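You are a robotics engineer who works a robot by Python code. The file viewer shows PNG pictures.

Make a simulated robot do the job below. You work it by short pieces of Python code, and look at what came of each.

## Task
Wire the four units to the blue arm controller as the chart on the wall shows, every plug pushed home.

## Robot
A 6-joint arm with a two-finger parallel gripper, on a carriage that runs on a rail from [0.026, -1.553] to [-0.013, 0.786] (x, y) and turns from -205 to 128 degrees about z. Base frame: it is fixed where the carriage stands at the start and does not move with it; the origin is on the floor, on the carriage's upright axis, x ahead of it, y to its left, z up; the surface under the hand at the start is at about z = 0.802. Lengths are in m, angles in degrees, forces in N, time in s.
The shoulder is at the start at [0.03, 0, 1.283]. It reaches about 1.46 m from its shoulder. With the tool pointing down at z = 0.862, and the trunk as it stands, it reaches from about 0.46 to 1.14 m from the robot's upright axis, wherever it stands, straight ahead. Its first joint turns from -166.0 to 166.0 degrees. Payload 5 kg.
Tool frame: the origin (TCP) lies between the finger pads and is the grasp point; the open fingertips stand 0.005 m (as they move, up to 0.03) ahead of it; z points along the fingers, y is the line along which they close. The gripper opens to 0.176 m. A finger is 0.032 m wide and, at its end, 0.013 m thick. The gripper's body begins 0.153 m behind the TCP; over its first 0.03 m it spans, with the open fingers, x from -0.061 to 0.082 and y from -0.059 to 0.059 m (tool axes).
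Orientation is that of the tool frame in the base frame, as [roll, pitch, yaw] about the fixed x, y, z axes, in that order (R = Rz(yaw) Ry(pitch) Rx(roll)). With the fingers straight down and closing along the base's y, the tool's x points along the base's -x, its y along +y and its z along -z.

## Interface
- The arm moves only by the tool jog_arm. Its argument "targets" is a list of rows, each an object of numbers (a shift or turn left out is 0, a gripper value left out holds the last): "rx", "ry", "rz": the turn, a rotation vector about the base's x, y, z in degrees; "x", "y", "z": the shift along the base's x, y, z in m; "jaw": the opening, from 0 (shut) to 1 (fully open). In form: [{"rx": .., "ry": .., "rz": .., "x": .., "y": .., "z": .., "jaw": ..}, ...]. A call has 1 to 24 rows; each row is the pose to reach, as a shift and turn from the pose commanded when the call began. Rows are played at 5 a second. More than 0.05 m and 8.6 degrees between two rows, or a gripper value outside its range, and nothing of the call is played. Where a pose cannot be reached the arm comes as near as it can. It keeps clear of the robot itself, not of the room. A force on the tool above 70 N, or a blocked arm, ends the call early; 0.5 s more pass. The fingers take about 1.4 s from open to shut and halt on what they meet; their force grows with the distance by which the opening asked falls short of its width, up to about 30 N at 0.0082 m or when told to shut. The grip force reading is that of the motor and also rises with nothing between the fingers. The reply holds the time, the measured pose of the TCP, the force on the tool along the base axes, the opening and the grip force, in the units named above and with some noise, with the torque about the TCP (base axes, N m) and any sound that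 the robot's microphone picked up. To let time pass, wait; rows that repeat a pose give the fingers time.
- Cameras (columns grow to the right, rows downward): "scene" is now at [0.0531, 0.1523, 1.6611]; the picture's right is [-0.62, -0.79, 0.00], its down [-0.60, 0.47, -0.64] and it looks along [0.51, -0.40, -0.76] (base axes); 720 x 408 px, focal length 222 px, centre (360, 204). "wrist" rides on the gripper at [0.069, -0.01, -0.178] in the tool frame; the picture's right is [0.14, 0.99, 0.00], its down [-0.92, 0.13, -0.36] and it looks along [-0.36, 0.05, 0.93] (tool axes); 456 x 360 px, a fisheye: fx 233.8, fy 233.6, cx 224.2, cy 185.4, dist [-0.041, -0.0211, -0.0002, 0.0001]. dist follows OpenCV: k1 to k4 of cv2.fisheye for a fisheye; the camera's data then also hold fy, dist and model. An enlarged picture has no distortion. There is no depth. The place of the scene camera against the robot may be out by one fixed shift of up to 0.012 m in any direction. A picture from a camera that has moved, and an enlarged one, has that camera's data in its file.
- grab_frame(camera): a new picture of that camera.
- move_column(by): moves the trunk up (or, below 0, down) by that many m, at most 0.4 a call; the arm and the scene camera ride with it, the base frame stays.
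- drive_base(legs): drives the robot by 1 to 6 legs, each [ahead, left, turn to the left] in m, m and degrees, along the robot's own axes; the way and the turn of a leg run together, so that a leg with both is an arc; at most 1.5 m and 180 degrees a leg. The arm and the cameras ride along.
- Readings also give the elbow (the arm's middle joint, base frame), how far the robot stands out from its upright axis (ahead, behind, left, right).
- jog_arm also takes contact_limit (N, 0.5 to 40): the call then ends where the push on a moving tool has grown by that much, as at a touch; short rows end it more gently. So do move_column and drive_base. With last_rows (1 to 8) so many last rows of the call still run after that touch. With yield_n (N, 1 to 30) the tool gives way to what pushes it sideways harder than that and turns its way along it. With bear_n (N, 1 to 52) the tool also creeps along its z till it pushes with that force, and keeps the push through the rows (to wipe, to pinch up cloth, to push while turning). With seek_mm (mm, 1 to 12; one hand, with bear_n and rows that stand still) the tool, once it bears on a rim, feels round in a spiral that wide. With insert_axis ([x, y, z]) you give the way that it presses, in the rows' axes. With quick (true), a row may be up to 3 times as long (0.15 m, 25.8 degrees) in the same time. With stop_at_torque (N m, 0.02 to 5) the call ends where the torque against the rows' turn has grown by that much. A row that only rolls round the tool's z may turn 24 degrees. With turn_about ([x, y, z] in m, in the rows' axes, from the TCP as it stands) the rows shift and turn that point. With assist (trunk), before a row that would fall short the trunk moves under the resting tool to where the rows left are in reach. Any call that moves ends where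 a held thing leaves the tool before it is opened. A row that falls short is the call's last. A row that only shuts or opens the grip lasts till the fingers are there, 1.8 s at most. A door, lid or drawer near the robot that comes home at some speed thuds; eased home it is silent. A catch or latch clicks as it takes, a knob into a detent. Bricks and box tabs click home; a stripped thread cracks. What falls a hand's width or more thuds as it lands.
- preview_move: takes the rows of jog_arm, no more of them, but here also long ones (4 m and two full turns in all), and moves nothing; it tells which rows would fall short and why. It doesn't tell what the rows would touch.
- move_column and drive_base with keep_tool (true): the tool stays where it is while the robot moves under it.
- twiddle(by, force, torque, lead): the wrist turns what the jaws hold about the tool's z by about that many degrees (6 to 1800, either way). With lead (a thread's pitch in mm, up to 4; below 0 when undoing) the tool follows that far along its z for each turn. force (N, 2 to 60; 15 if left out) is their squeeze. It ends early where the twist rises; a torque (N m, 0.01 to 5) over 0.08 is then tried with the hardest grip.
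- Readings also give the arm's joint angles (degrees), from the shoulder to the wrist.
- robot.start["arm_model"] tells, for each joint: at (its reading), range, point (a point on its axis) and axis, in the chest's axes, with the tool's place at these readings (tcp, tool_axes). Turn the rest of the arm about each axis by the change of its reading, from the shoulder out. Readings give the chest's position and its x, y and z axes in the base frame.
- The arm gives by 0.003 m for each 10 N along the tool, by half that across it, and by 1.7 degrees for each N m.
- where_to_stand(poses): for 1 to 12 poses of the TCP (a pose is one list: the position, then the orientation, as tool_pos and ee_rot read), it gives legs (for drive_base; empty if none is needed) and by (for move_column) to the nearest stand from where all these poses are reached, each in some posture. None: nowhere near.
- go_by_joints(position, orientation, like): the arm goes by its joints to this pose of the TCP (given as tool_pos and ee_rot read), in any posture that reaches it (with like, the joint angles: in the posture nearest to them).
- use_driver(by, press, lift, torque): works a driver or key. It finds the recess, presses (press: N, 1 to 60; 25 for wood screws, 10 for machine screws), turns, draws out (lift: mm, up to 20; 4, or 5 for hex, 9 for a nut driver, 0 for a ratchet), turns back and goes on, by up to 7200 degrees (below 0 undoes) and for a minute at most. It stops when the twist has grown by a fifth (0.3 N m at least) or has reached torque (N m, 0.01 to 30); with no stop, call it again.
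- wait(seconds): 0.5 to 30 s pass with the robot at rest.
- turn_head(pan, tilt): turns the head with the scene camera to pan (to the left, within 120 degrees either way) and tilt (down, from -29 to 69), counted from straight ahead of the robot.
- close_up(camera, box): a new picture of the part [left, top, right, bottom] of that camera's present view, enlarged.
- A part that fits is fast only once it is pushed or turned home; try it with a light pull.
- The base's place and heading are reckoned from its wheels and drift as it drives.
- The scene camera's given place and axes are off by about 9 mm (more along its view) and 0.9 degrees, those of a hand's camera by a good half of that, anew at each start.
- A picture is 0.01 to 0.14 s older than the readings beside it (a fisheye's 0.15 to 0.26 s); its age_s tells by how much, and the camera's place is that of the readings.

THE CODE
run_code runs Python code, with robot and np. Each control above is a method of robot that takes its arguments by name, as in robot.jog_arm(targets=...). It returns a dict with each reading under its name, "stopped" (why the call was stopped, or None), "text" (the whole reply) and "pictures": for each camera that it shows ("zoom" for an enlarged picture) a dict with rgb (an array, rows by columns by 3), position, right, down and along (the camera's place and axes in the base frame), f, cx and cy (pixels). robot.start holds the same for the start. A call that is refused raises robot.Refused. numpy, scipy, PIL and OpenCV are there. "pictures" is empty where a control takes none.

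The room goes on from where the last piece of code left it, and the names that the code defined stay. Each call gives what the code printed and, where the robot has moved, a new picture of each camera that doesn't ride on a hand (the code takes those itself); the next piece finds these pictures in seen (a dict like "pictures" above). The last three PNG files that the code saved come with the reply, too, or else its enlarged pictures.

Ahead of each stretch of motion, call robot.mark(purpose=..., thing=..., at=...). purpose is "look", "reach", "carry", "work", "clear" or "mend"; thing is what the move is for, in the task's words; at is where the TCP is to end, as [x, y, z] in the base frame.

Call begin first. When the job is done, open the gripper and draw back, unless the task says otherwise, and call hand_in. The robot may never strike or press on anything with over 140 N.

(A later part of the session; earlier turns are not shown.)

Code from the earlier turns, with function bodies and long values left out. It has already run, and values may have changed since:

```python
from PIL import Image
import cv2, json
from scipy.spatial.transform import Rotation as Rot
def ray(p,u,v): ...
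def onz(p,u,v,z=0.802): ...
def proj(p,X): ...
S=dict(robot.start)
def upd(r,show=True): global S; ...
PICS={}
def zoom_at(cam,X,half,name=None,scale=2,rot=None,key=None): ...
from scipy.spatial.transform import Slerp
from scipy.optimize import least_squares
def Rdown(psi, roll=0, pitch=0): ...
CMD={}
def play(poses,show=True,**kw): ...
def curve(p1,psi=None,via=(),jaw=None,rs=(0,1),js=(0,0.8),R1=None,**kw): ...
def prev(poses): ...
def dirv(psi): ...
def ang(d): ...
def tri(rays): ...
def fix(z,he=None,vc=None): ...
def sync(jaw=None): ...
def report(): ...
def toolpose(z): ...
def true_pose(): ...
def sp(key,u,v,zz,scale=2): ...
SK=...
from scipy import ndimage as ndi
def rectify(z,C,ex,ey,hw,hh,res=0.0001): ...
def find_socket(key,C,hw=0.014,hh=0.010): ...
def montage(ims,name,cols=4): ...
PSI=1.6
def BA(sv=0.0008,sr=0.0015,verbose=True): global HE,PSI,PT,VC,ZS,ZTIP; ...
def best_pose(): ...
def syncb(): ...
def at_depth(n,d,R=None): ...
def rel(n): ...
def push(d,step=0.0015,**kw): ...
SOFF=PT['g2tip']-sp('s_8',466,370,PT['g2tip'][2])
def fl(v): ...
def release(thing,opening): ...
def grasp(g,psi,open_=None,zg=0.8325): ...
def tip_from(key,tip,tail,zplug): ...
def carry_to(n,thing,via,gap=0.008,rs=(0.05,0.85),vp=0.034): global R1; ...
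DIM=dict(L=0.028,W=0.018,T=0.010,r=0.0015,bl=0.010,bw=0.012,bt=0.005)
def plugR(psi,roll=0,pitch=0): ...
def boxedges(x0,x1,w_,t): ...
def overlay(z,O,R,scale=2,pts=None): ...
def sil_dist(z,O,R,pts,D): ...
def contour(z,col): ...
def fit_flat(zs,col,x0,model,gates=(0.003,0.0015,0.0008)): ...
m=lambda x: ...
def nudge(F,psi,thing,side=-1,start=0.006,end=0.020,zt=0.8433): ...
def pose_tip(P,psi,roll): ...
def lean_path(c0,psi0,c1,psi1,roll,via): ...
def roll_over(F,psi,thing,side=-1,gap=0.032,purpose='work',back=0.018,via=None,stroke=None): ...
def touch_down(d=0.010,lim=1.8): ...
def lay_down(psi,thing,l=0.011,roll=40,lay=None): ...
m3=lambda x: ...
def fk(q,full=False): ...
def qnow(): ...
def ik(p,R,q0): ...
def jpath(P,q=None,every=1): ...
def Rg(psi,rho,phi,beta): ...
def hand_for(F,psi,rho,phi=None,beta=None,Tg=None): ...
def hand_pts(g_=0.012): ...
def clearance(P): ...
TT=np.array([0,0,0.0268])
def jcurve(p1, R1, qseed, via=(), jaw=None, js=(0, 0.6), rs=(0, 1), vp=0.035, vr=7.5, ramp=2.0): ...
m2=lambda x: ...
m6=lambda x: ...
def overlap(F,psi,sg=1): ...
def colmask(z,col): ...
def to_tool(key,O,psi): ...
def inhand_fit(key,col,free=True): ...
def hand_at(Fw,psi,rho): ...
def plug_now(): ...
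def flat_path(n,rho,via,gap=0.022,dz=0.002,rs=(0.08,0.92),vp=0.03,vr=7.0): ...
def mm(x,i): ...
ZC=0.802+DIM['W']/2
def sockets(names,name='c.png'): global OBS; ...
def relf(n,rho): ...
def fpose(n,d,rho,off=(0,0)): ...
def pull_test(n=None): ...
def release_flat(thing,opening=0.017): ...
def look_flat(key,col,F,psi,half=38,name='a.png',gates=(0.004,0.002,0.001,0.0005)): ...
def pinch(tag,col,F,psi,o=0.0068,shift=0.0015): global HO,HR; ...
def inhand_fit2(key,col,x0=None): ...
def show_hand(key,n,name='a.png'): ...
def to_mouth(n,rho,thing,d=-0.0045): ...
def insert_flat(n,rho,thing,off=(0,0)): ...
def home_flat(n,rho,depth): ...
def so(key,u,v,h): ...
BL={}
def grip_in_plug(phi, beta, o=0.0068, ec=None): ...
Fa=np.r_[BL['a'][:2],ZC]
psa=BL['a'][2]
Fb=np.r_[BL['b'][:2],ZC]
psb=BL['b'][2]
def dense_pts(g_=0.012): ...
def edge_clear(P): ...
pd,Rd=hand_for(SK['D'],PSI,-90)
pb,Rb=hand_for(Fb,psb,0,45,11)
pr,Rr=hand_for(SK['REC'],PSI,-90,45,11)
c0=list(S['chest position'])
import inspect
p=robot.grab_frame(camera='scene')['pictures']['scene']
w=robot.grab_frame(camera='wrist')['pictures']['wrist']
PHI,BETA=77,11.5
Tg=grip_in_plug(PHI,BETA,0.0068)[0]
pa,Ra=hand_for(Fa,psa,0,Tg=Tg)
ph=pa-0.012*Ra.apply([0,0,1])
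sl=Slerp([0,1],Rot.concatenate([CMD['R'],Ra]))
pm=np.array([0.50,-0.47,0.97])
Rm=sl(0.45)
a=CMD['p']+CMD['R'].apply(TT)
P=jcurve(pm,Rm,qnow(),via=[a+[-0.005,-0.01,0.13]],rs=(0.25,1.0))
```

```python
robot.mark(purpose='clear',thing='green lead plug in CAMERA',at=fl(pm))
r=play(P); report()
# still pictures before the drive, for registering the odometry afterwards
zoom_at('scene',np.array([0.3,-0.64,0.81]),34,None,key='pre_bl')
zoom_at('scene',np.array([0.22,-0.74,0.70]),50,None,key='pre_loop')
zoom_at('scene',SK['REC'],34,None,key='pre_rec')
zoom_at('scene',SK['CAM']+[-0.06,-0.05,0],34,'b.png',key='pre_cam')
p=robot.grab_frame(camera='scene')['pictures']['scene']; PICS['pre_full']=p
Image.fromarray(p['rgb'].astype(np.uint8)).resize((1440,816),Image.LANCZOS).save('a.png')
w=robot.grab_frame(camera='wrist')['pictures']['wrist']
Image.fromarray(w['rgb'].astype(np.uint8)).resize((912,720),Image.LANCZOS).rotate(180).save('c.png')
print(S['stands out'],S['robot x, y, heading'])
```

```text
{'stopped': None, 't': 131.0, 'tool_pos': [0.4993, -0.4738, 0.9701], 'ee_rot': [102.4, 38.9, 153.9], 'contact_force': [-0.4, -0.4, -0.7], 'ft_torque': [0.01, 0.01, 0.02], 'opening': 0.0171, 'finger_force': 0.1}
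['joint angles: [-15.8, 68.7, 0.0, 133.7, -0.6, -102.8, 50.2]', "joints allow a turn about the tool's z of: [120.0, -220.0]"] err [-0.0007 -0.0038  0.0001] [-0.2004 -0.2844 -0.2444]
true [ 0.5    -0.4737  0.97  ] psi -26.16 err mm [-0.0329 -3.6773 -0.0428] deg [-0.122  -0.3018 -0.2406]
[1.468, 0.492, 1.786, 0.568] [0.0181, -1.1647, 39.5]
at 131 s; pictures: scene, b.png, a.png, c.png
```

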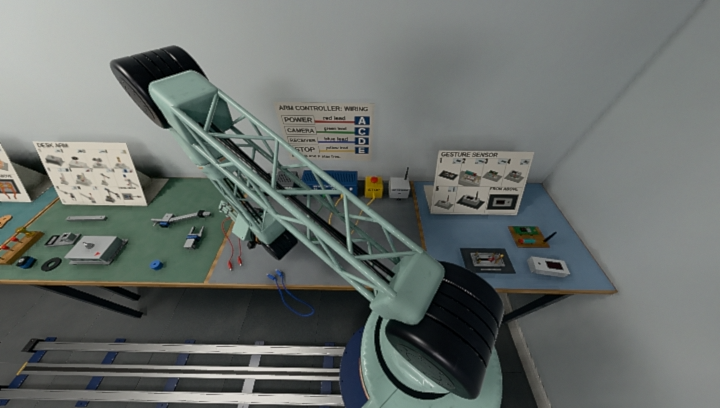

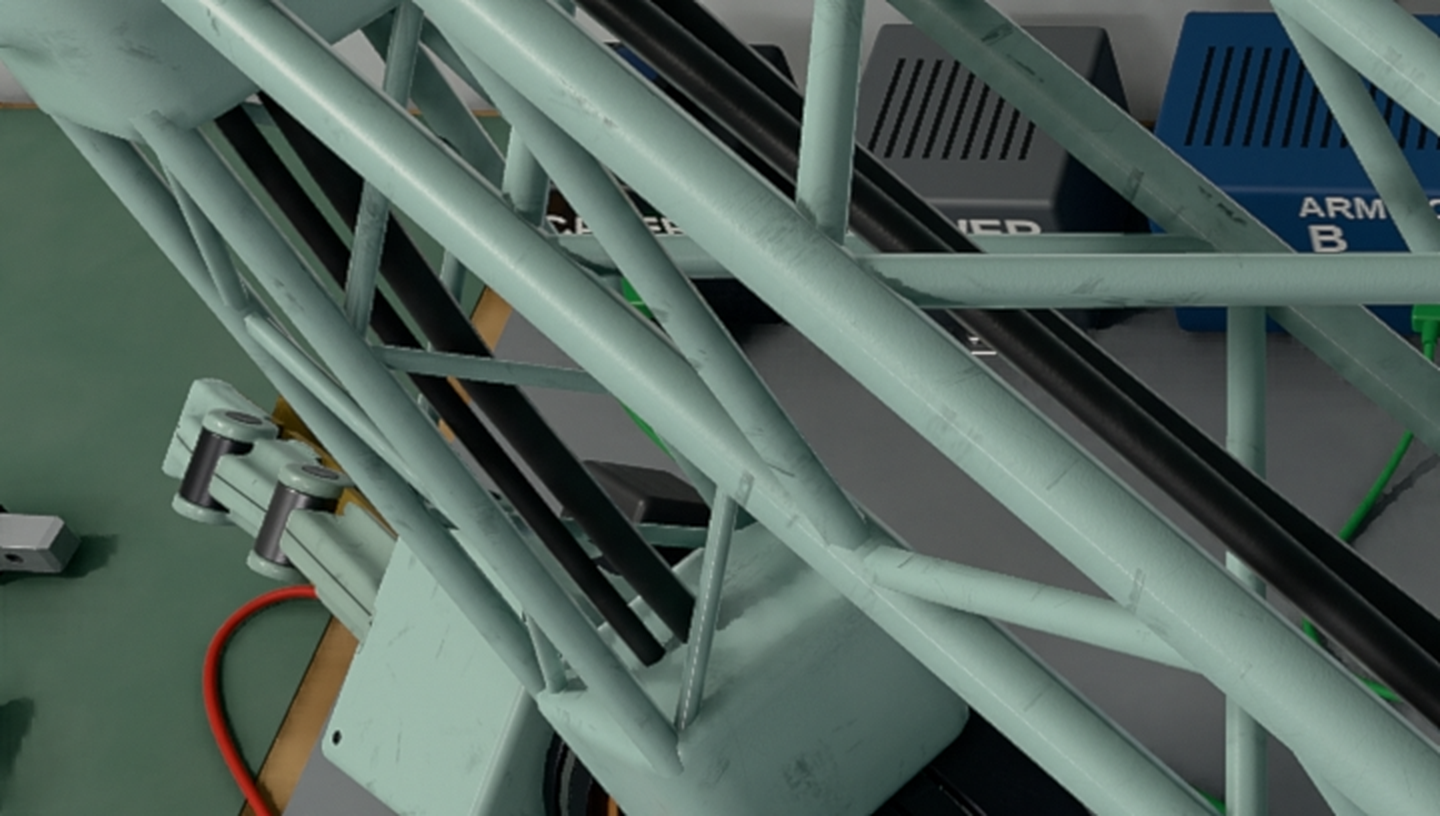

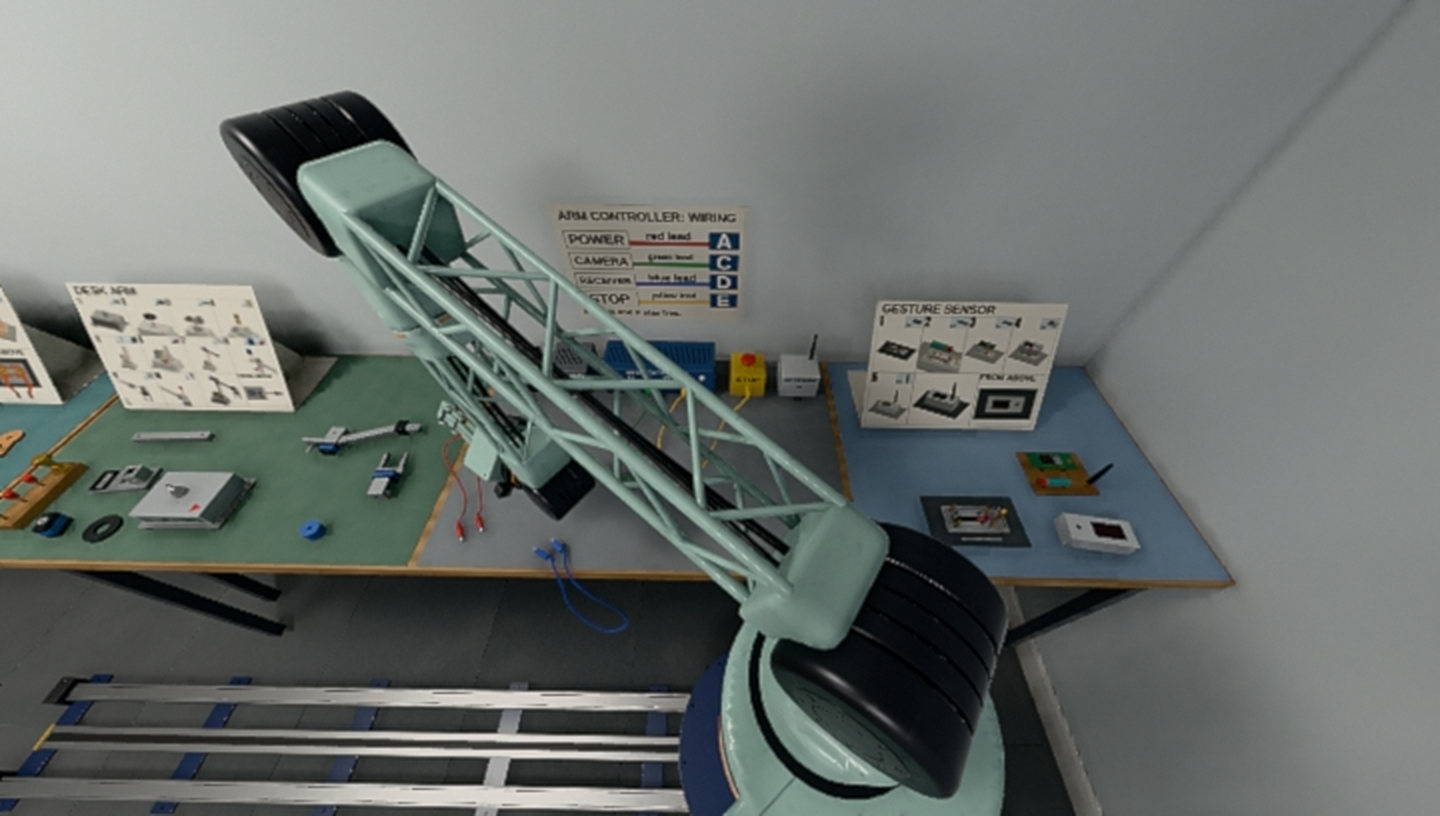

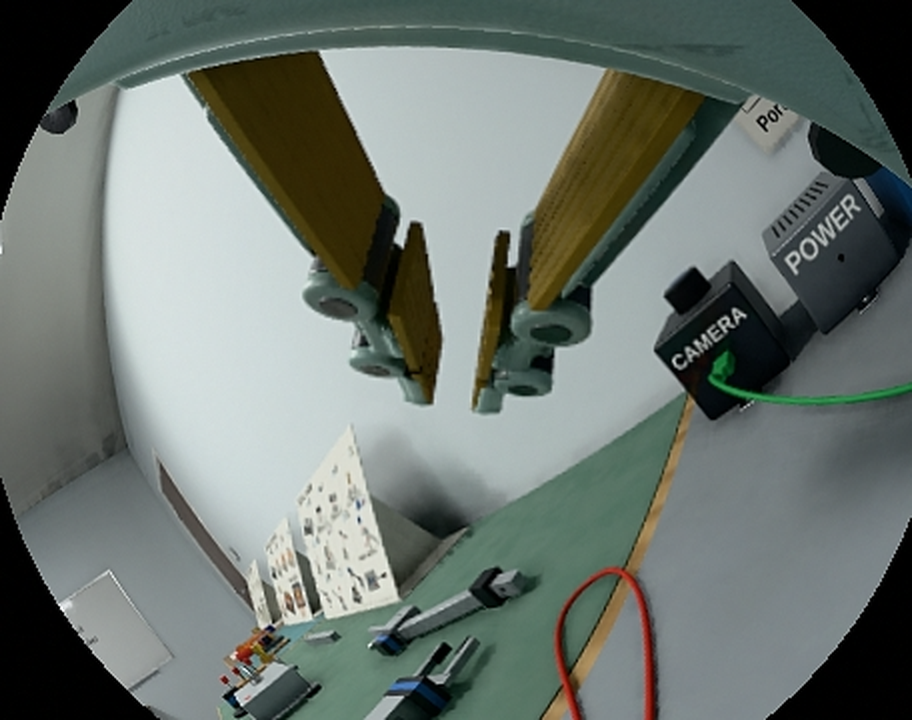

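```python
print('right wall y',onz(PICS['pre_full'],1085/2,367/2,0.802))
h=np.radians(S['robot x, y, heading'][2]); d=np.array([0.0167,-1])*0.29
leg=[float(d@[np.cos(h),np.sin(h)]),float(d@[-np.sin(h),np.cos(h)]),0.0]
robot.mark(purpose='reach',thing='blue lead plug',at=fl(CMD['p']+[d[0],d[1],0]))
r=upd(robot.drive_base(legs=[leg])); print(r['text']); sync()
zoom_at('scene',np.array([0.3,-0.64,0.81]),34,None,key='post_bl')
zoom_at('scene',np.array([0.22,-0.74,0.70]),50,'b.png',key='post_loop')
zoom_at('scene',SK['REC'],34,None,key='post_rec')
p=robot.grab_frame(camera='scene')['pictures']['scene']; PICS['post_full']=p
Image.fromarray(PICS['pre_loop']['rgb'].astype(np.uint8)).resize((1440,816),Image.LANCZOS).save('a.png')
w=robot.grab_frame(camera='wrist')['pictures']['wrist']
Image.fromarray(w['rgb'].astype(np.uint8)).resize((912,720),Image.LANCZOS).rotate(180).save('c.png')
```

```text
right wall y [ 0.8579 -1.9922  0.802 ]
{'stopped': None, 't': 133.2, 'tool_pos': [0.5152, -0.765, 0.9695], 'ee_rot': [102.3, 39.0, 153.3], 'contact_force': [-1.0, 0.8, -0.2], 'ft_torque': [0.03, 0.01, 0.02], 'opening': 0.0171, 'finger_force': 0.0}
t: 133.2
tool_pos: [0.5152, -0.765, 0.9695]
ee_rot: [102.3, 39.0, 153.3]
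contact_force: [-1.0, 0.8, -0.2]
ft_torque: [0.03, 0.01, 0.02]
opening: 0.0171
finger_force: 0.0
joint angles: [-15.7, 68.7, 0.0, 133.7, -0.9, -102.8, 50.1]
elbow: [0.4088, -0.925, 1.4767]
trunk travel left (down, up): [-0.25, 0.1]
robot x, y, heading: [0.0211, -1.4483, 38.9]
stands out: [1.621, 0.312, 2.028, 0.346]
chest position: [0.0258, -1.4485, 1.2834]
chest axes: [[0.7786, 0.6276, -0.0001], [-0.6276, 0.7786, 0.0], [0.0, 0.0001, 1.0]]
head pan, tilt: [-38.3, 49.9]
at 133 s; pictures: scene, b.png, a.png, c.png
```

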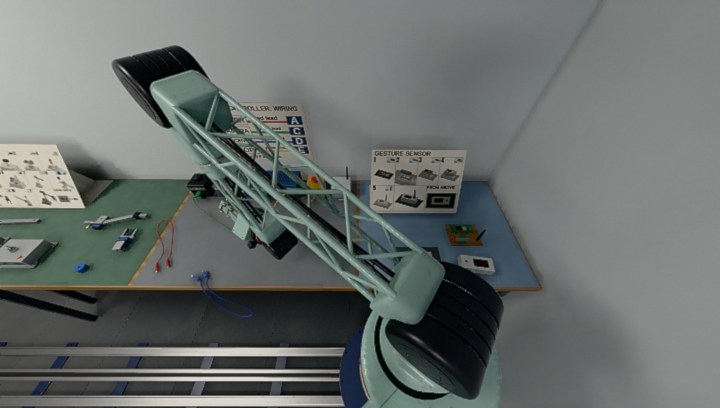

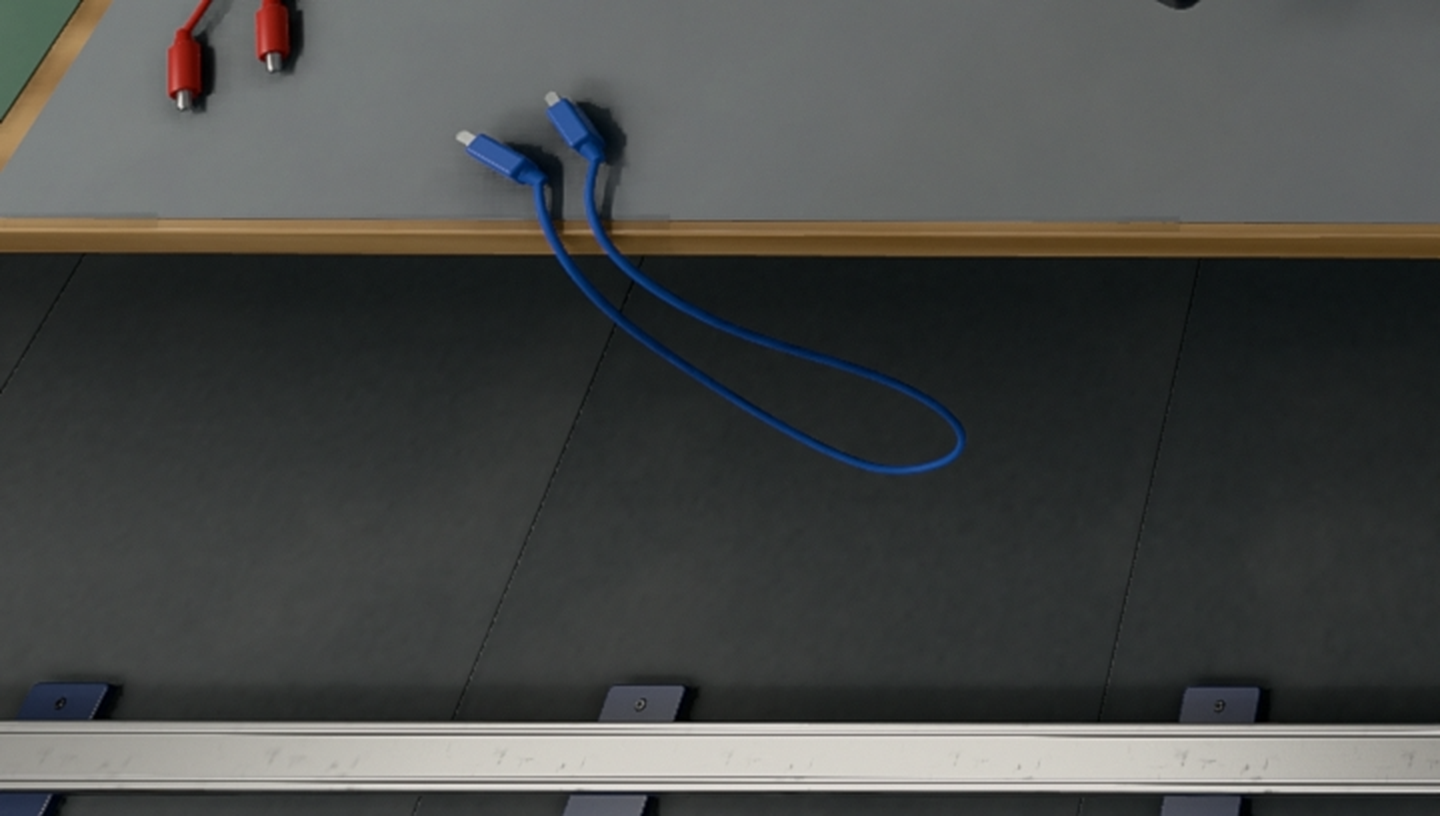

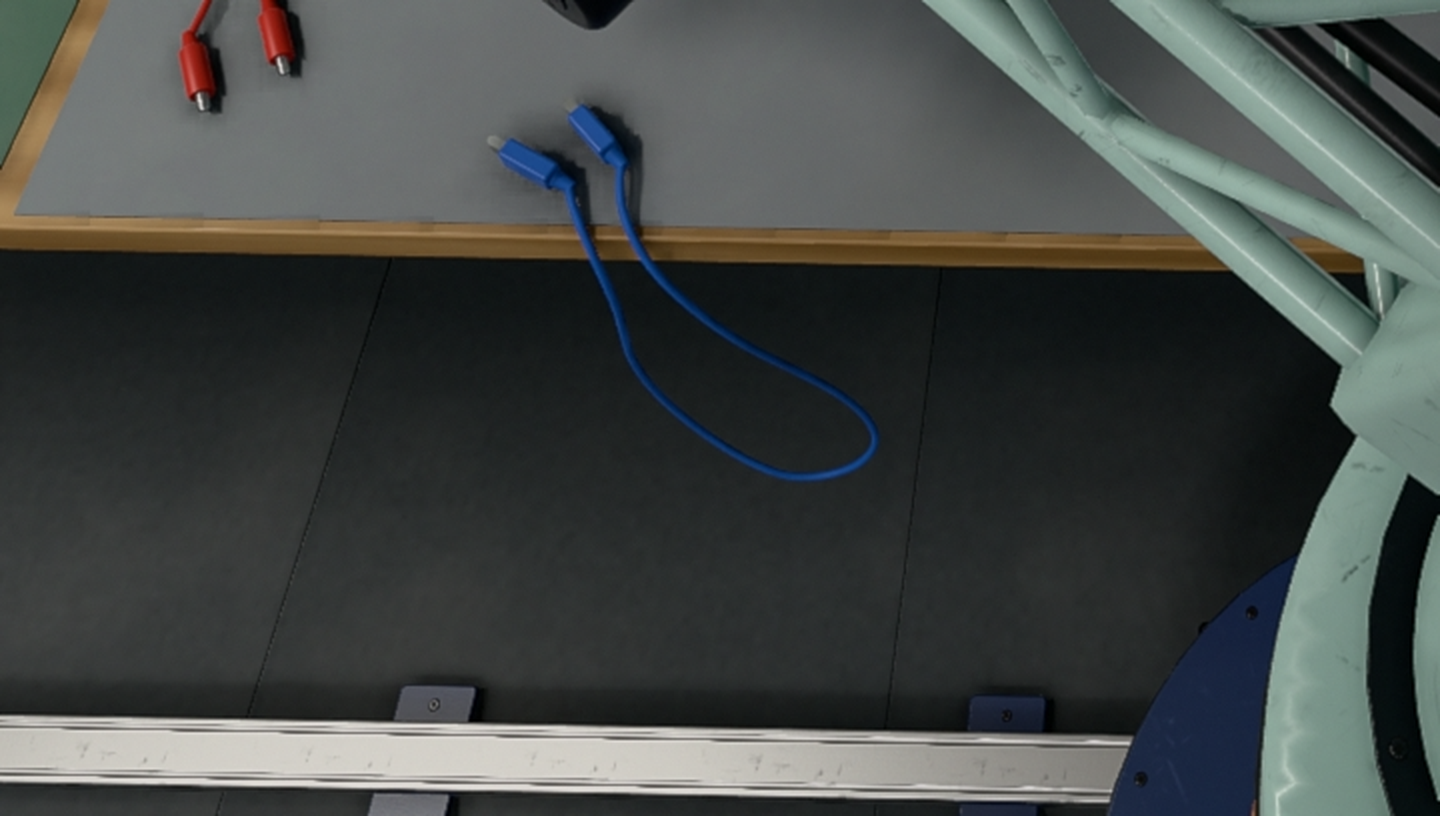

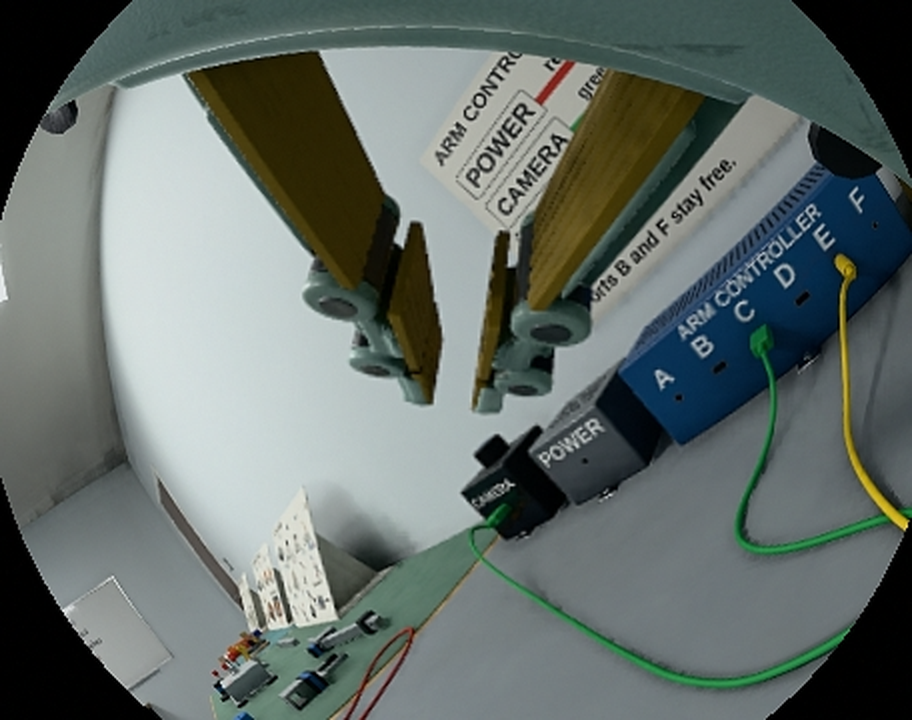

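```python
SK_old={k:v.copy() for k,v in SK.items()}; PSI_old=PSI
src=inspect.getsource(BA)
GT=np.zeros(3); TDRV=132.0; PIV=np.array([0.715,-0.85,0])
src=src.replace("global HE,VC,PT,ZTIP,PSI,ZS","global HE,VC,PT,ZTIP,PSI,ZS,GT")
src=src.replace("x[11+6*len(ts):].reshape(-1,3)","x[11+6*len(ts):-3].reshape(-1,3)")
src=src.replace("    def res(x):\n","    old=np.array([PICS[o[0]]['S']['t']<TDRV for o in ob])*1.0\n    def res(x):\n")
src=src.replace("c=p0+vc[ti,:3]+R.apply(TC+he[:3])\n","c=p0+vc[ti,:3]+R.apply(TC+he[:3])\n        G=Rot.from_rotvec(old[:,None]*[0,0,x[-1]]); R=G*R; c=PIV+G.apply(c-PIV)+old[:,None]*[x[-3],x[-2],0]\n")
src=src.replace("        return np.array(out)","        out+=list(x[-3:]/[0.01,0.01,0.01])\n        return np.array(out)")
src=src.replace("np.ravel(X0)]","np.ravel(X0),GT]")
src=src.replace("ZS=ln[2]\n","ZS=ln[2]; GT=s.x[-3:].copy(); print('frame shift mm/deg',GT[:2]*1e3,np.degrees(GT[2]))\n")
BA_old=BA; BA_src=src; exec(src)
sockets(['POW','A','B','D','F']); BA(verbose=False)
print({k:(SK[k]*1e3).round(1).tolist() for k in SK})
def r2(key,u,v): z=PICS[key]; return z['position'],ray(z,(u-.5)/2,(v-.5)/2)
for nm,a_,b_ in [('b tail',(570,187),(541,181)),('a tail',(621,165),(596,159)),('loop bottom',(805,478),(900,471)),('loop right',(875,438),(961,437)),('b 350',(627,350),(657,345)),('a 300',(683,300),(668,295)),('r2 tip',(205,108),(184,107)),('r1 tip',(283,71),(274,69))]:
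    print(nm,tri([r2('pre_loop',*a_),r2('post_loop',*b_)]), so('pre_loop',*a_,0.81),so('post_loop',*b_,0.81))
```

```text
POW@133.2 [6.4 6.2] [ 0.0247 -1.3421  0.4573]
A@133.2 [6.5 6.3] [ 0.0146 -0.7918  0.4951]
B@133.2 [13.1  5.4] [ 0.0126 -0.6859  0.442 ]
D@133.2 [13.2  5.5] [ 0.0104 -0.5638  0.4827]
F@133.2 [4.2 4.1] [ 0.0076 -0.4123  0.3449]
frame shift mm/deg [ 0.4842 -0.4136] -0.11638221364617041
HE mm [-3.3751 -3.2937  3.6781] deg [-0.1335 -0.3398  0.0808] sd [0.2754 0.2447 0.2906] [0.0422 0.0441 0.0497] 
ztip 0.0291 dz -0.0001 line [0.7153 0.0163 0.8419] psi 0.93 sd [0.0011 0.0029 0.0003] cost 92.1 153
133.2 [-0.0031  0.0026 -0.1677] [0.0222 0.0072 0.0027]
{'POW': [711.6, -616.4, 841.9], 'B': [714.1, -775.8, 841.9], 'F': [717.0, -951.8, 841.9], 'STOP': [718.9, -1066.8, 842.0], 'A': [713.4, -731.7, 842.0], 'C': [714.8, -819.9, 841.9], 'D': [715.6, -863.8, 841.9], 'E': [716.3, -907.8, 842.0], 'REC': [720.9, -1196.8, 842.0], 'CAM': [709.4, -486.3, 842.1]}
b tail (array([ 0.289 , -0.6777,  0.8093]), [np.float64(0.0014884148113618746), np.float64(0.0014884148113617284)]) [ 0.2717 -0.6812  0.81  ] [ 0.2749 -0.6808  0.81  ]
a tail (array([ 0.2995, -0.7   ,  0.8108]), [np.float64(0.0012915265613454385), np.float64(0.0012915265613457016)]) [ 0.283  -0.7029  0.81  ] [ 0.2857 -0.7021  0.81  ]
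loop bottom (array([ 0.2389, -0.739 ,  0.4894]), [np.float64(0.0013381419310298421), np.float64(0.001338141931029939)]) [ 0.147 -0.817  0.81 ] [ 0.1509 -0.8946  0.81  ]
loop right (array([ 0.2515, -0.7841,  0.5232]), [np.float64(0.0005579903113189564), np.float64(0.0005579903113191052)]) [ 0.1638 -0.8447  0.81  ] [ 0.1646 -0.9165  0.81  ]
b 350 (array([ 0.2574, -0.6747,  0.6654]), [np.float64(0.0013269609417982827), np.float64(0.0013269609417984292)]) [ 0.198  -0.7269  0.81  ] [ 0.2013 -0.7679  0.81  ]
a 300 (array([ 0.2541, -0.7273,  0.757 ]), [np.float64(0.0011081857643224753), np.float64(0.001108185764322589)]) [ 0.2205 -0.7472  0.81  ] [ 0.2231 -0.7635  0.81  ]
r2 tip (array([ 0.3226, -0.4891,  0.8123]), [np.float64(0.0012733198915928837), np.float64(0.0012733198915928442)]) [ 0.3067 -0.491   0.81  ] [ 0.3094 -0.4894  0.81  ]
r1 tip (array([ 0.3445, -0.5176,  0.8078]), [np.float64(0.0011715073924241737), np.float64(0.0011715073924240993)]) [ 0.3267 -0.5222  0.81  ] [ 0.3293 -0.5222  0.81  ]
at 133 s; pictures: c.png
```

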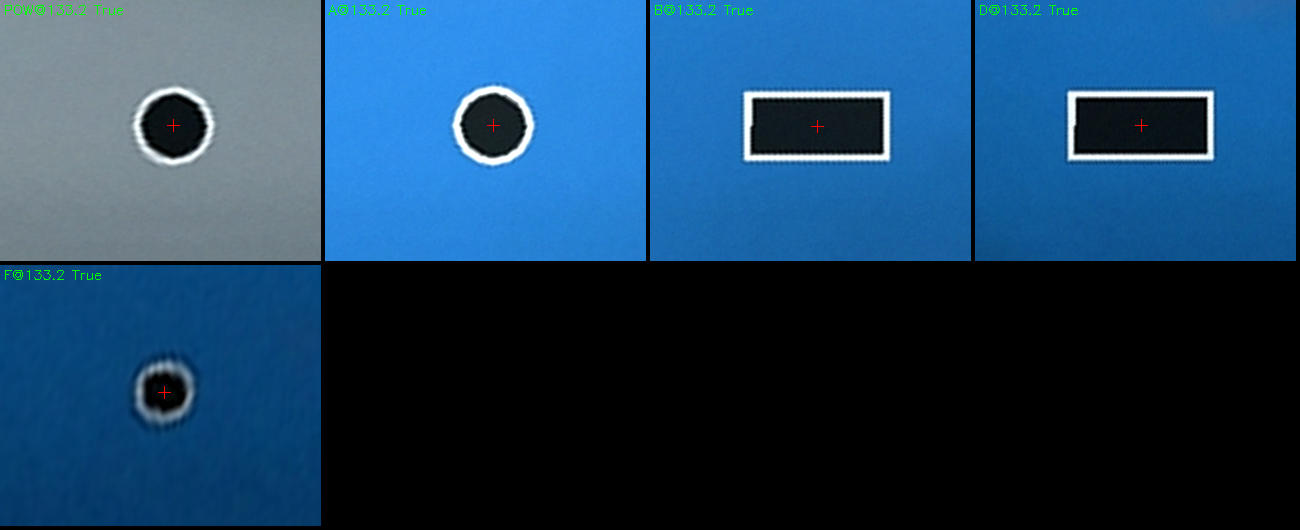

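```python
Fa=Fa+[0.001,0.0005,0]; Fb=Fb+[0.001,0.0005,0]
pa,Ra=hand_for(Fa,psa,0,Tg=Tg); ph=pa-0.010*Ra.apply([0,0,1])+[0,0,0.016]
sync(); b=ph+Ra.apply(TT)
P=jcurve(ph,Ra,[-40,82,131,19,-109,13],via=[b+[0.0,-0.02,0.12]],rs=(0,0.85),jaw=None)
jpath(P); clearance(P); edge_clear(P); prev(P); print(CMD['jaw']*0.176)
```

```text
q0 [ -16.   69.  134.   -1. -103.   50.] q1 [ -42.   81.  132.   20. -109.   14.]
[[ -16   69  134   -1 -103   50]
 [ -18   68  136    0 -103   49]
 [ -21   68  138    1 -103   47]
 [ -24   69  139    3 -104   43]
 [ -27   69  140    6 -105   38]
 [ -31   70  140    9 -106   33]
 [ -34   72  140   12 -107   27]
 [ -36   73  139   15 -107   22]
 [ -39   75  138   18 -108   16]
 [ -41   78  135   20 -109   14]
 [ -41   80  133   20 -109   14]
 [ -42   81  132   20 -109   14]]
{'body': [22.0, 236.0, 349.0], 'cam': [-10.0, 325.0, 439.0], 'wrist': [43.0, 314.0, 425.0], 'finger': [25.0, 172.0, 288.0]} (table, boxes, wall mm)
{'body': 28, 'cam': 30, 'wrist': 68, 'finger': 25} mm from the table
12 every row is in reach
0.017
at 133 s; pictures: scene
```

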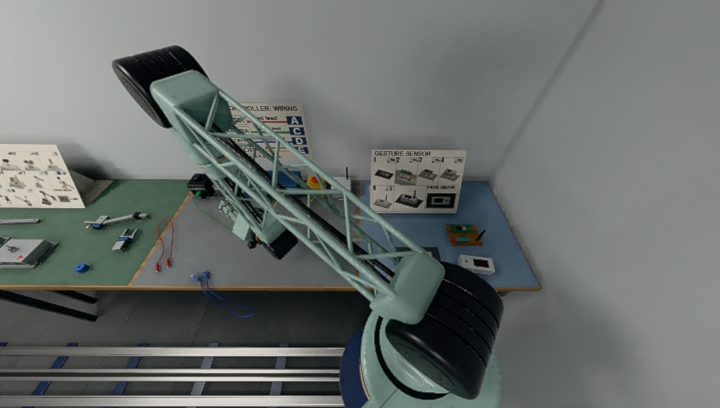

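```python
robot.mark(purpose='reach',thing='blue lead plug',at=fl(pa))
r=play(P); report()
F,psi,x6=look_flat('ba0','blue',Fa,psa,half=44)
zs=zoom_at('scene',Fa-0.03*dirv(psa)-SOFF,34,'b.png',key='ba0s')
z=fix(PICS['ba0']); xb,selb,eb=fit_flat([z],'blue',[Fb[0],Fb[1],psb],m2,gates=(0.004,0.002,0.001,0.0005)); print(xb,eb)
```

```text
{'stopped': None, 't': 136.0, 'tool_pos': [0.2728, -0.7227, 0.8491], 'ee_rot': [168.9, 77.2, -130.1], 'contact_force': [0.5, -0.3, 0.2], 'ft_torque': [0.02, -0.03, 0.0], 'opening': 0.0171, 'finger_force': 0.0}
['joint angles: [-41.9, 80.9, 0.0, 132.2, 20.2, -108.6, 13.6]', "joints allow a turn about the tool's z of: [150.0, -180.0]"] err [-0.0036 -0.0003 -0.0004] [ 0.0948 -0.1974 -0.0128]
true [ 0.2737 -0.7219  0.8499] psi 49.83 err mm [-2.7     0.4507  0.3726] deg [ 0.0952 -0.2053 -0.1024]
upright fit [ 0.3045 -0.6822 50.7925] 0.063 free fit [ 0.3092 -0.6739  0.8094 49.2005 90.0971  0.5492] 0.067
[ 0.2853 -0.653  67.2692] 0.10289736436257582
at 136 s; pictures: scene, a.png, b.png
```

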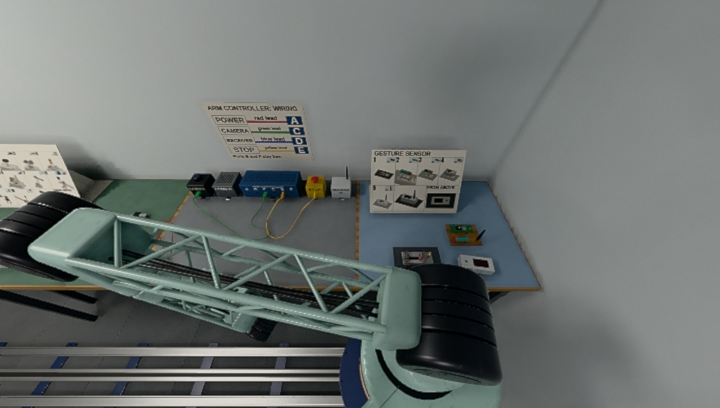

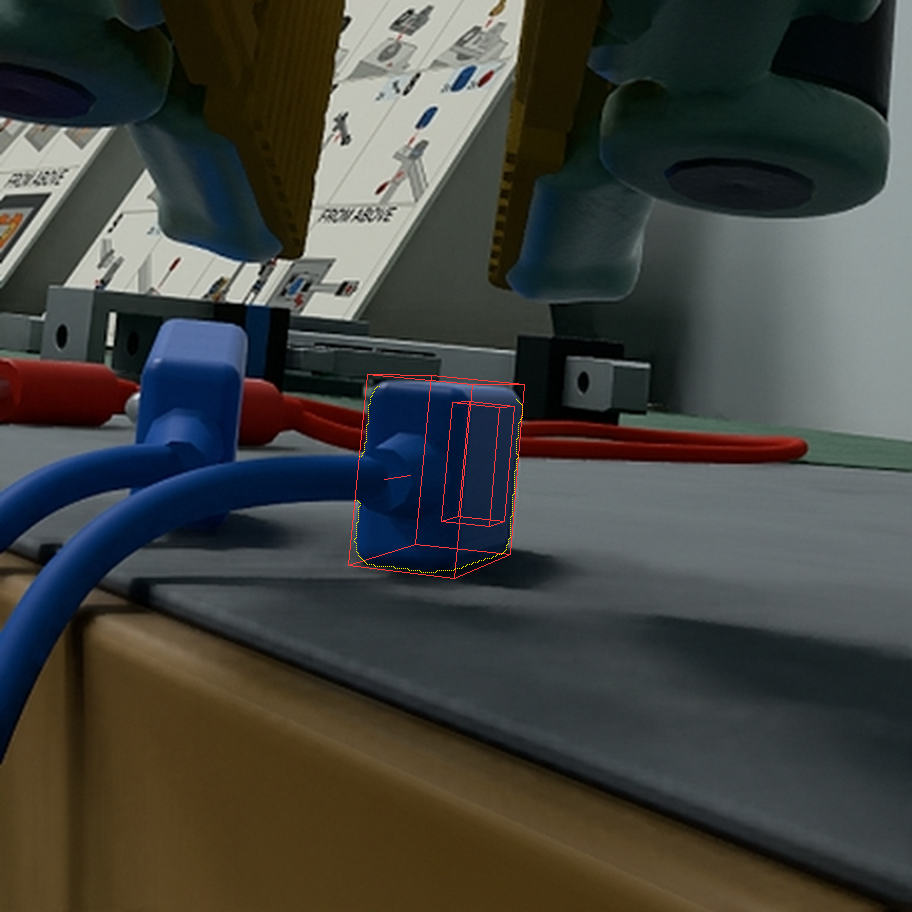

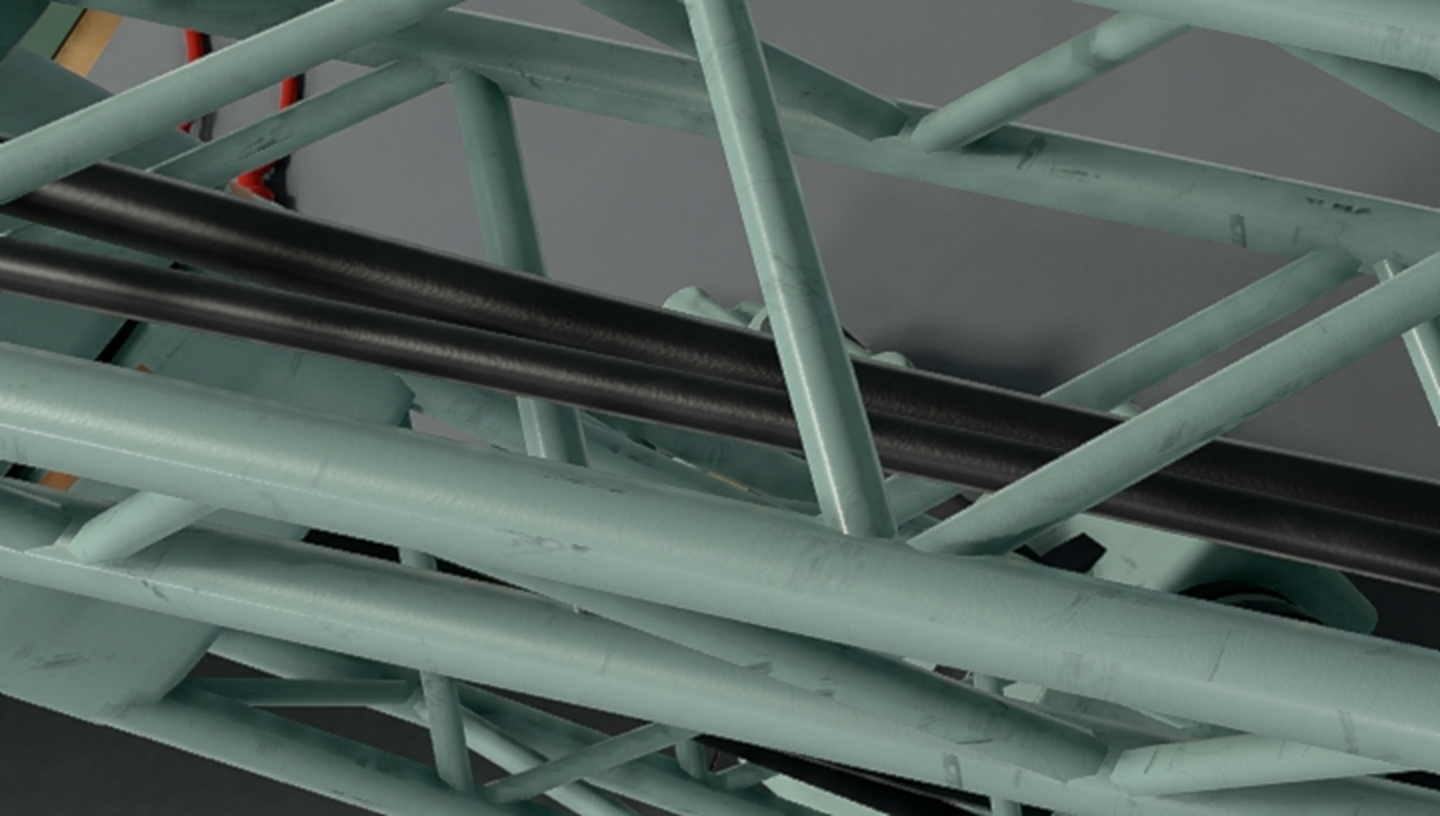

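```python
def zavg(X,half,key,n=4):
    zs=[zoom_at('wrist',X,half,None,key=key) for _ in range(n)]
    PICS[key]['rgb']=np.mean([z['rgb'].astype(np.float32) for z in zs],0); return PICS[key]
def sil_pts(z,O,R,D=DIM,n=160):
    # outline of the rounded body in the picture: points and outward normals
    r=D['r']; C=np.array([O+R.apply([x,y,w]) for x in(-D['L']+r,-r) for y in(-D['W']/2+r,D['W']/2-r) for w in(-D['T']/2+r,D['T']/2-r)])
    th=np.linspace(0,2*np.pi,72,endpoint=False)
    Q=np.concatenate([proj(z,c)+z['f']*r/((c-z['position'])@z['along'])*np.c_[np.cos(th),np.sin(th)] for c in C])
    H=cv2.convexHull(Q.astype(np.float32))[:,0].astype(float); H=np.r_[H,H[:1]]
    s=np.r_[0,np.cumsum(np.linalg.norm(np.diff(H,axis=0),axis=1))]; t=np.linspace(0,s[-1],n,endpoint=False)
    P_=np.c_[np.interp(t,s,H[:,0]),np.interp(t,s,H[:,1])]; T=np.roll(P_,-1,0)-np.roll(P_,1,0); N=np.c_[T[:,1],-T[:,0]]; N/=np.linalg.norm(N,axis=1)[:,None]
    if ((P_-P_.mean(0))*N).sum()<0: N=-N
    return P_,N
def edge_pts(z,O,R,w=4.0,th=4.0):
    P_,N=sil_pts(z,O,R); ts=np.arange(-w,w+.01,0.125); im=cv2.GaussianBlur(z['rgb'].astype(np.float32),(0,0),0.7); out=[]
    for p,nn in zip(P_,N):
        q=p+ts[:,None]*nn; c=np.stack([ndi.map_coordinates(im[...,k],[q[:,1],q[:,0]],order=1,mode='nearest') for k in range(3)],1)
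        g=np.linalg.norm(ndi.gaussian_filter1d(c,4,axis=0,order=1),axis=1)*8; i=np.argmax(g)
        if 3<i<len(ts)-4 and g[i]>th: out.append(q[i])
    return np.array(out)
def fit_edges(z,model,x0,prior=lambda x:[],ws=(5,3,2.5)):
    x=np.array(x0,float)
    for w in ws:
        E=edge_pts(z,*model(x)[:2],w=w)
        s=least_squares(lambda x:np.r_[sil_dist(z,*model(x)[:2],E,model(x)[2])*1e3,prior(x)],x,loss='cauchy',f_scale=0.08,x_scale='jac'); x=s.x
    return x,E,np.median(np.abs(s.fun))
m4=lambda x:(np.array(x[:3]),plugR(x[3],90),DIM)
z=fix(zavg(x6[:3]-0.02*dirv(psa)+0.008*dirv(psa+90),34,'ba0'))
x4,E,e=fit_edges(z,m4,x6[:4]); print(x4,e,len(E))
x66,E6,e=fit_edges(z,m6,[*x4,90,0]); print(x66,e,len(E))
overlay(z,*m4(x4)[:2],pts=E).save('a.png')
xb4,Eb,e=fit_edges(z,m4,[*(Fb+x4[:3]-Fa),psb],ws=(8,5,3)); print(xb4,e,len(Eb),Fb,psb)
overlay(z,*m4(xb4)[:2],pts=Eb).save('b.png')
print(z['position'],Fa,psa)
```

```text
[ 0.3081 -0.676   0.8099 49.1673] 0.03697526106097738 147
[ 0.3075 -0.677   0.8099 49.3776 89.8358  0.3242] 0.03532904690690757 147
[ 0.2831 -0.658   0.8093 67.6584] 0.059729327813157596 125 [ 0.2886 -0.646   0.8105] 65.62327902472771
[ 0.1934 -0.889   0.8231] [ 0.3074 -0.6755  0.8105] 49.522871806016376
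at 136 s; pictures: a.png, b.png
```

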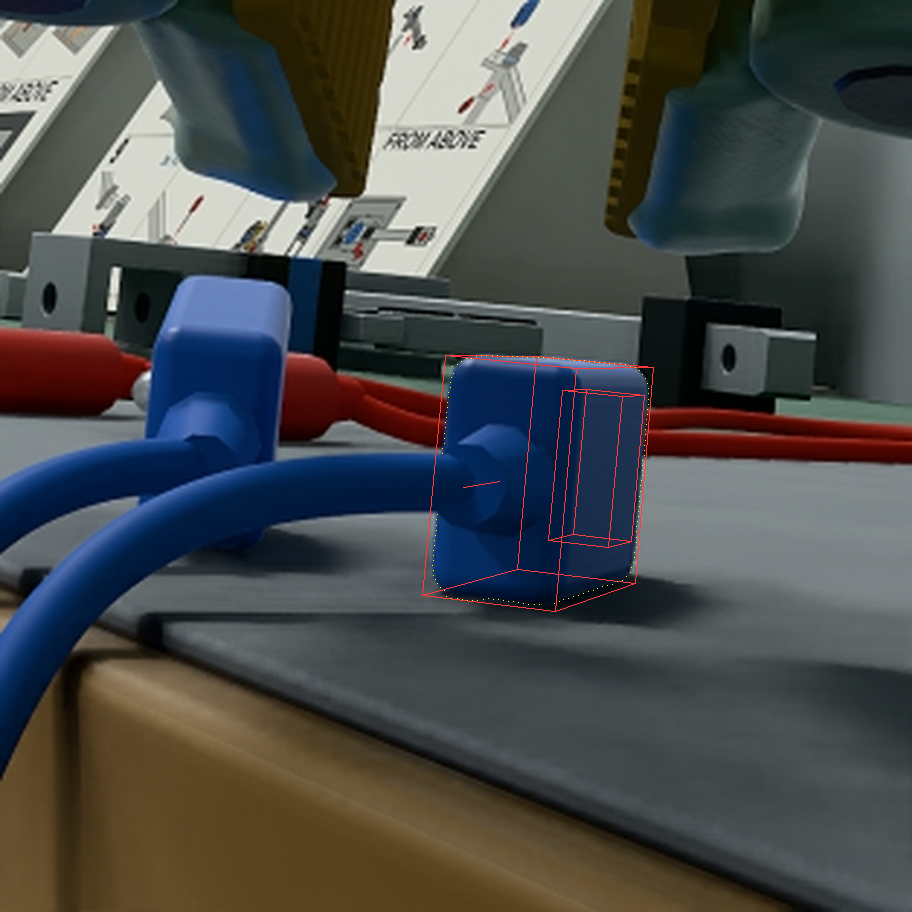

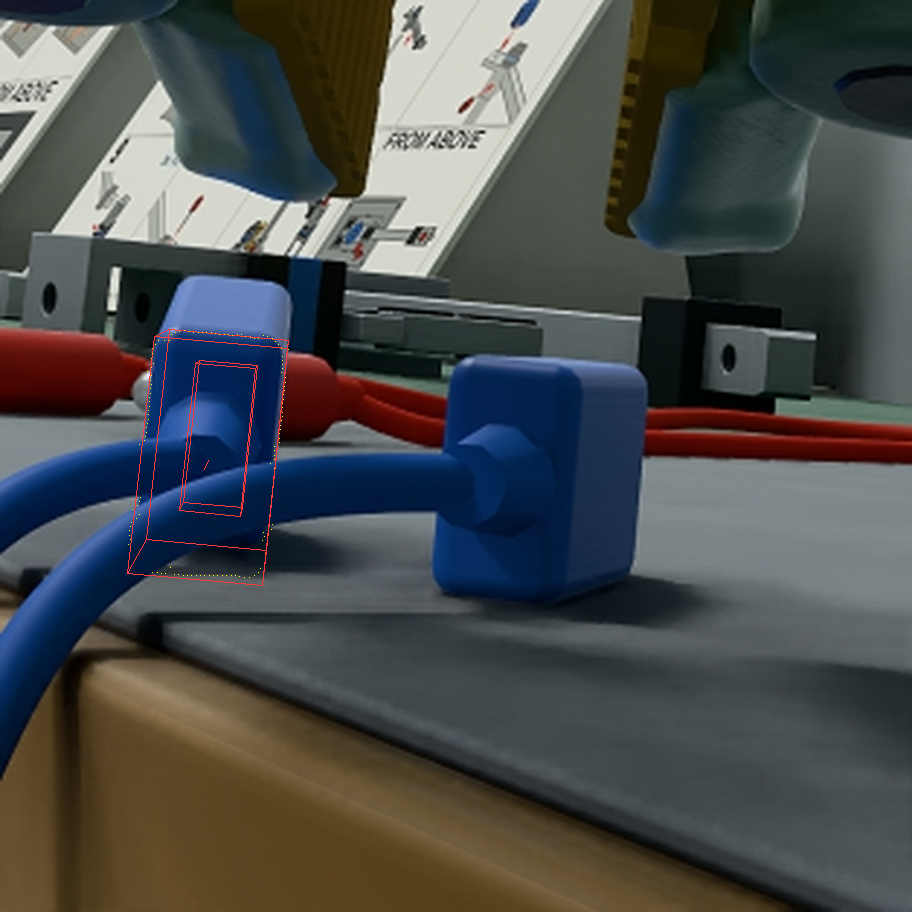

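```python
F=np.array([0.3079,-0.6763,0.8099]); psi=49.3
Tg=grip_in_plug(PHI,BETA,0.0075)[0]; pa,Ra=hand_for(F,psi,0,Tg=Tg)
sync(); p1=pa-0.0095*Ra.apply([0,0,1])+[0,0,0.0025]
P=curve(p1,R1=Ra,jaw=0.014/0.176,js=(0,0.01),vp=0.008); edge_clear(P+[(pa,Ra,None)])
r=play(P,contact_limit=5); report()
def plug_look(key,F,psi,name='a.png',half=34):
    z=fix(zavg(F-0.02*dirv(psi)+0.005*dirv(psi+90),half,key))
    x,sel,e=fit_flat([z],'blue',[0,0],lambda x:(F+x[0]*1e-3*z['right']+x[1]*1e-3*z['down'],plugR(psi,90),DIM),gates=(0.003,0.0015,0.0007))
    x4,E,e=fit_edges(z,m4,[*(F+x[0]*1e-3*z['right']+x[1]*1e-3*z['down']),psi]); print('shift',x,'fit',x4,round(e,3),len(E))
    overlay(z,*m4(x4)[:2],pts=E).save(name)
    O,R=to_tool(key,x4[:3],x4[3]); k=O+R.apply([-0.028,-0.005,0.0085]); k2=O+R.apply([-0.0265,0.005,0.0085])
    print('right/left corner in tool',k*1e3,k2*1e3,'overlap',round((0.0268-k[2])*1e3,1)); return x4
x4=plug_look('ba1',F,psi)
O,R=Ra.inv().apply(F-pa),Ra.inv()*Rot.from_euler('z',psi,degrees=True); print('wanted',(O+R.apply([-0.028,-0.005,0.0085]))*1e3,(O+R.apply([-0.0265,0.005,0.0085]))*1e3)
```

```text
{'body': 16, 'cam': 25, 'wrist': 56, 'finger': 6} mm from the table
{'stopped': None, 't': 137.3, 'tool_pos': [0.279, -0.7237, 0.8337], 'ee_rot': [167.3, 76.9, -131.9], 'contact_force': [-0.8, 0.1, -0.2], 'ft_torque': [-0.04, 0.02, -0.01], 'opening': 0.014, 'finger_force': 0.0}
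['joint angles: [-41.2, 82.2, 0.0, 131.0, 19.4, -108.7, 13.7]', "joints allow a turn about the tool's z of: [150.0, -180.0]"] err [ 0.0017 -0.0016 -0.0014] [ 0.1037  0.2696 -0.031 ]
true [ 0.2784 -0.7227  0.8338] psi 47.89 err mm [ 1.0479 -0.5942 -1.2556] deg [ 0.1762  0.2662 -0.041 ]
shift [-0.3186  0.0083] fit [ 0.3079 -0.6772  0.81   49.1583] 0.058 140
right/left corner in tool [ 9.0767 -3.4342 28.484 ] [ 8.7882  6.065  31.9381] overlap -1.7
wanted [ 7.8046 -4.152  19.4506] [ 7.4672  5.3559 22.8765]
at 137 s; pictures: scene, a.png
```

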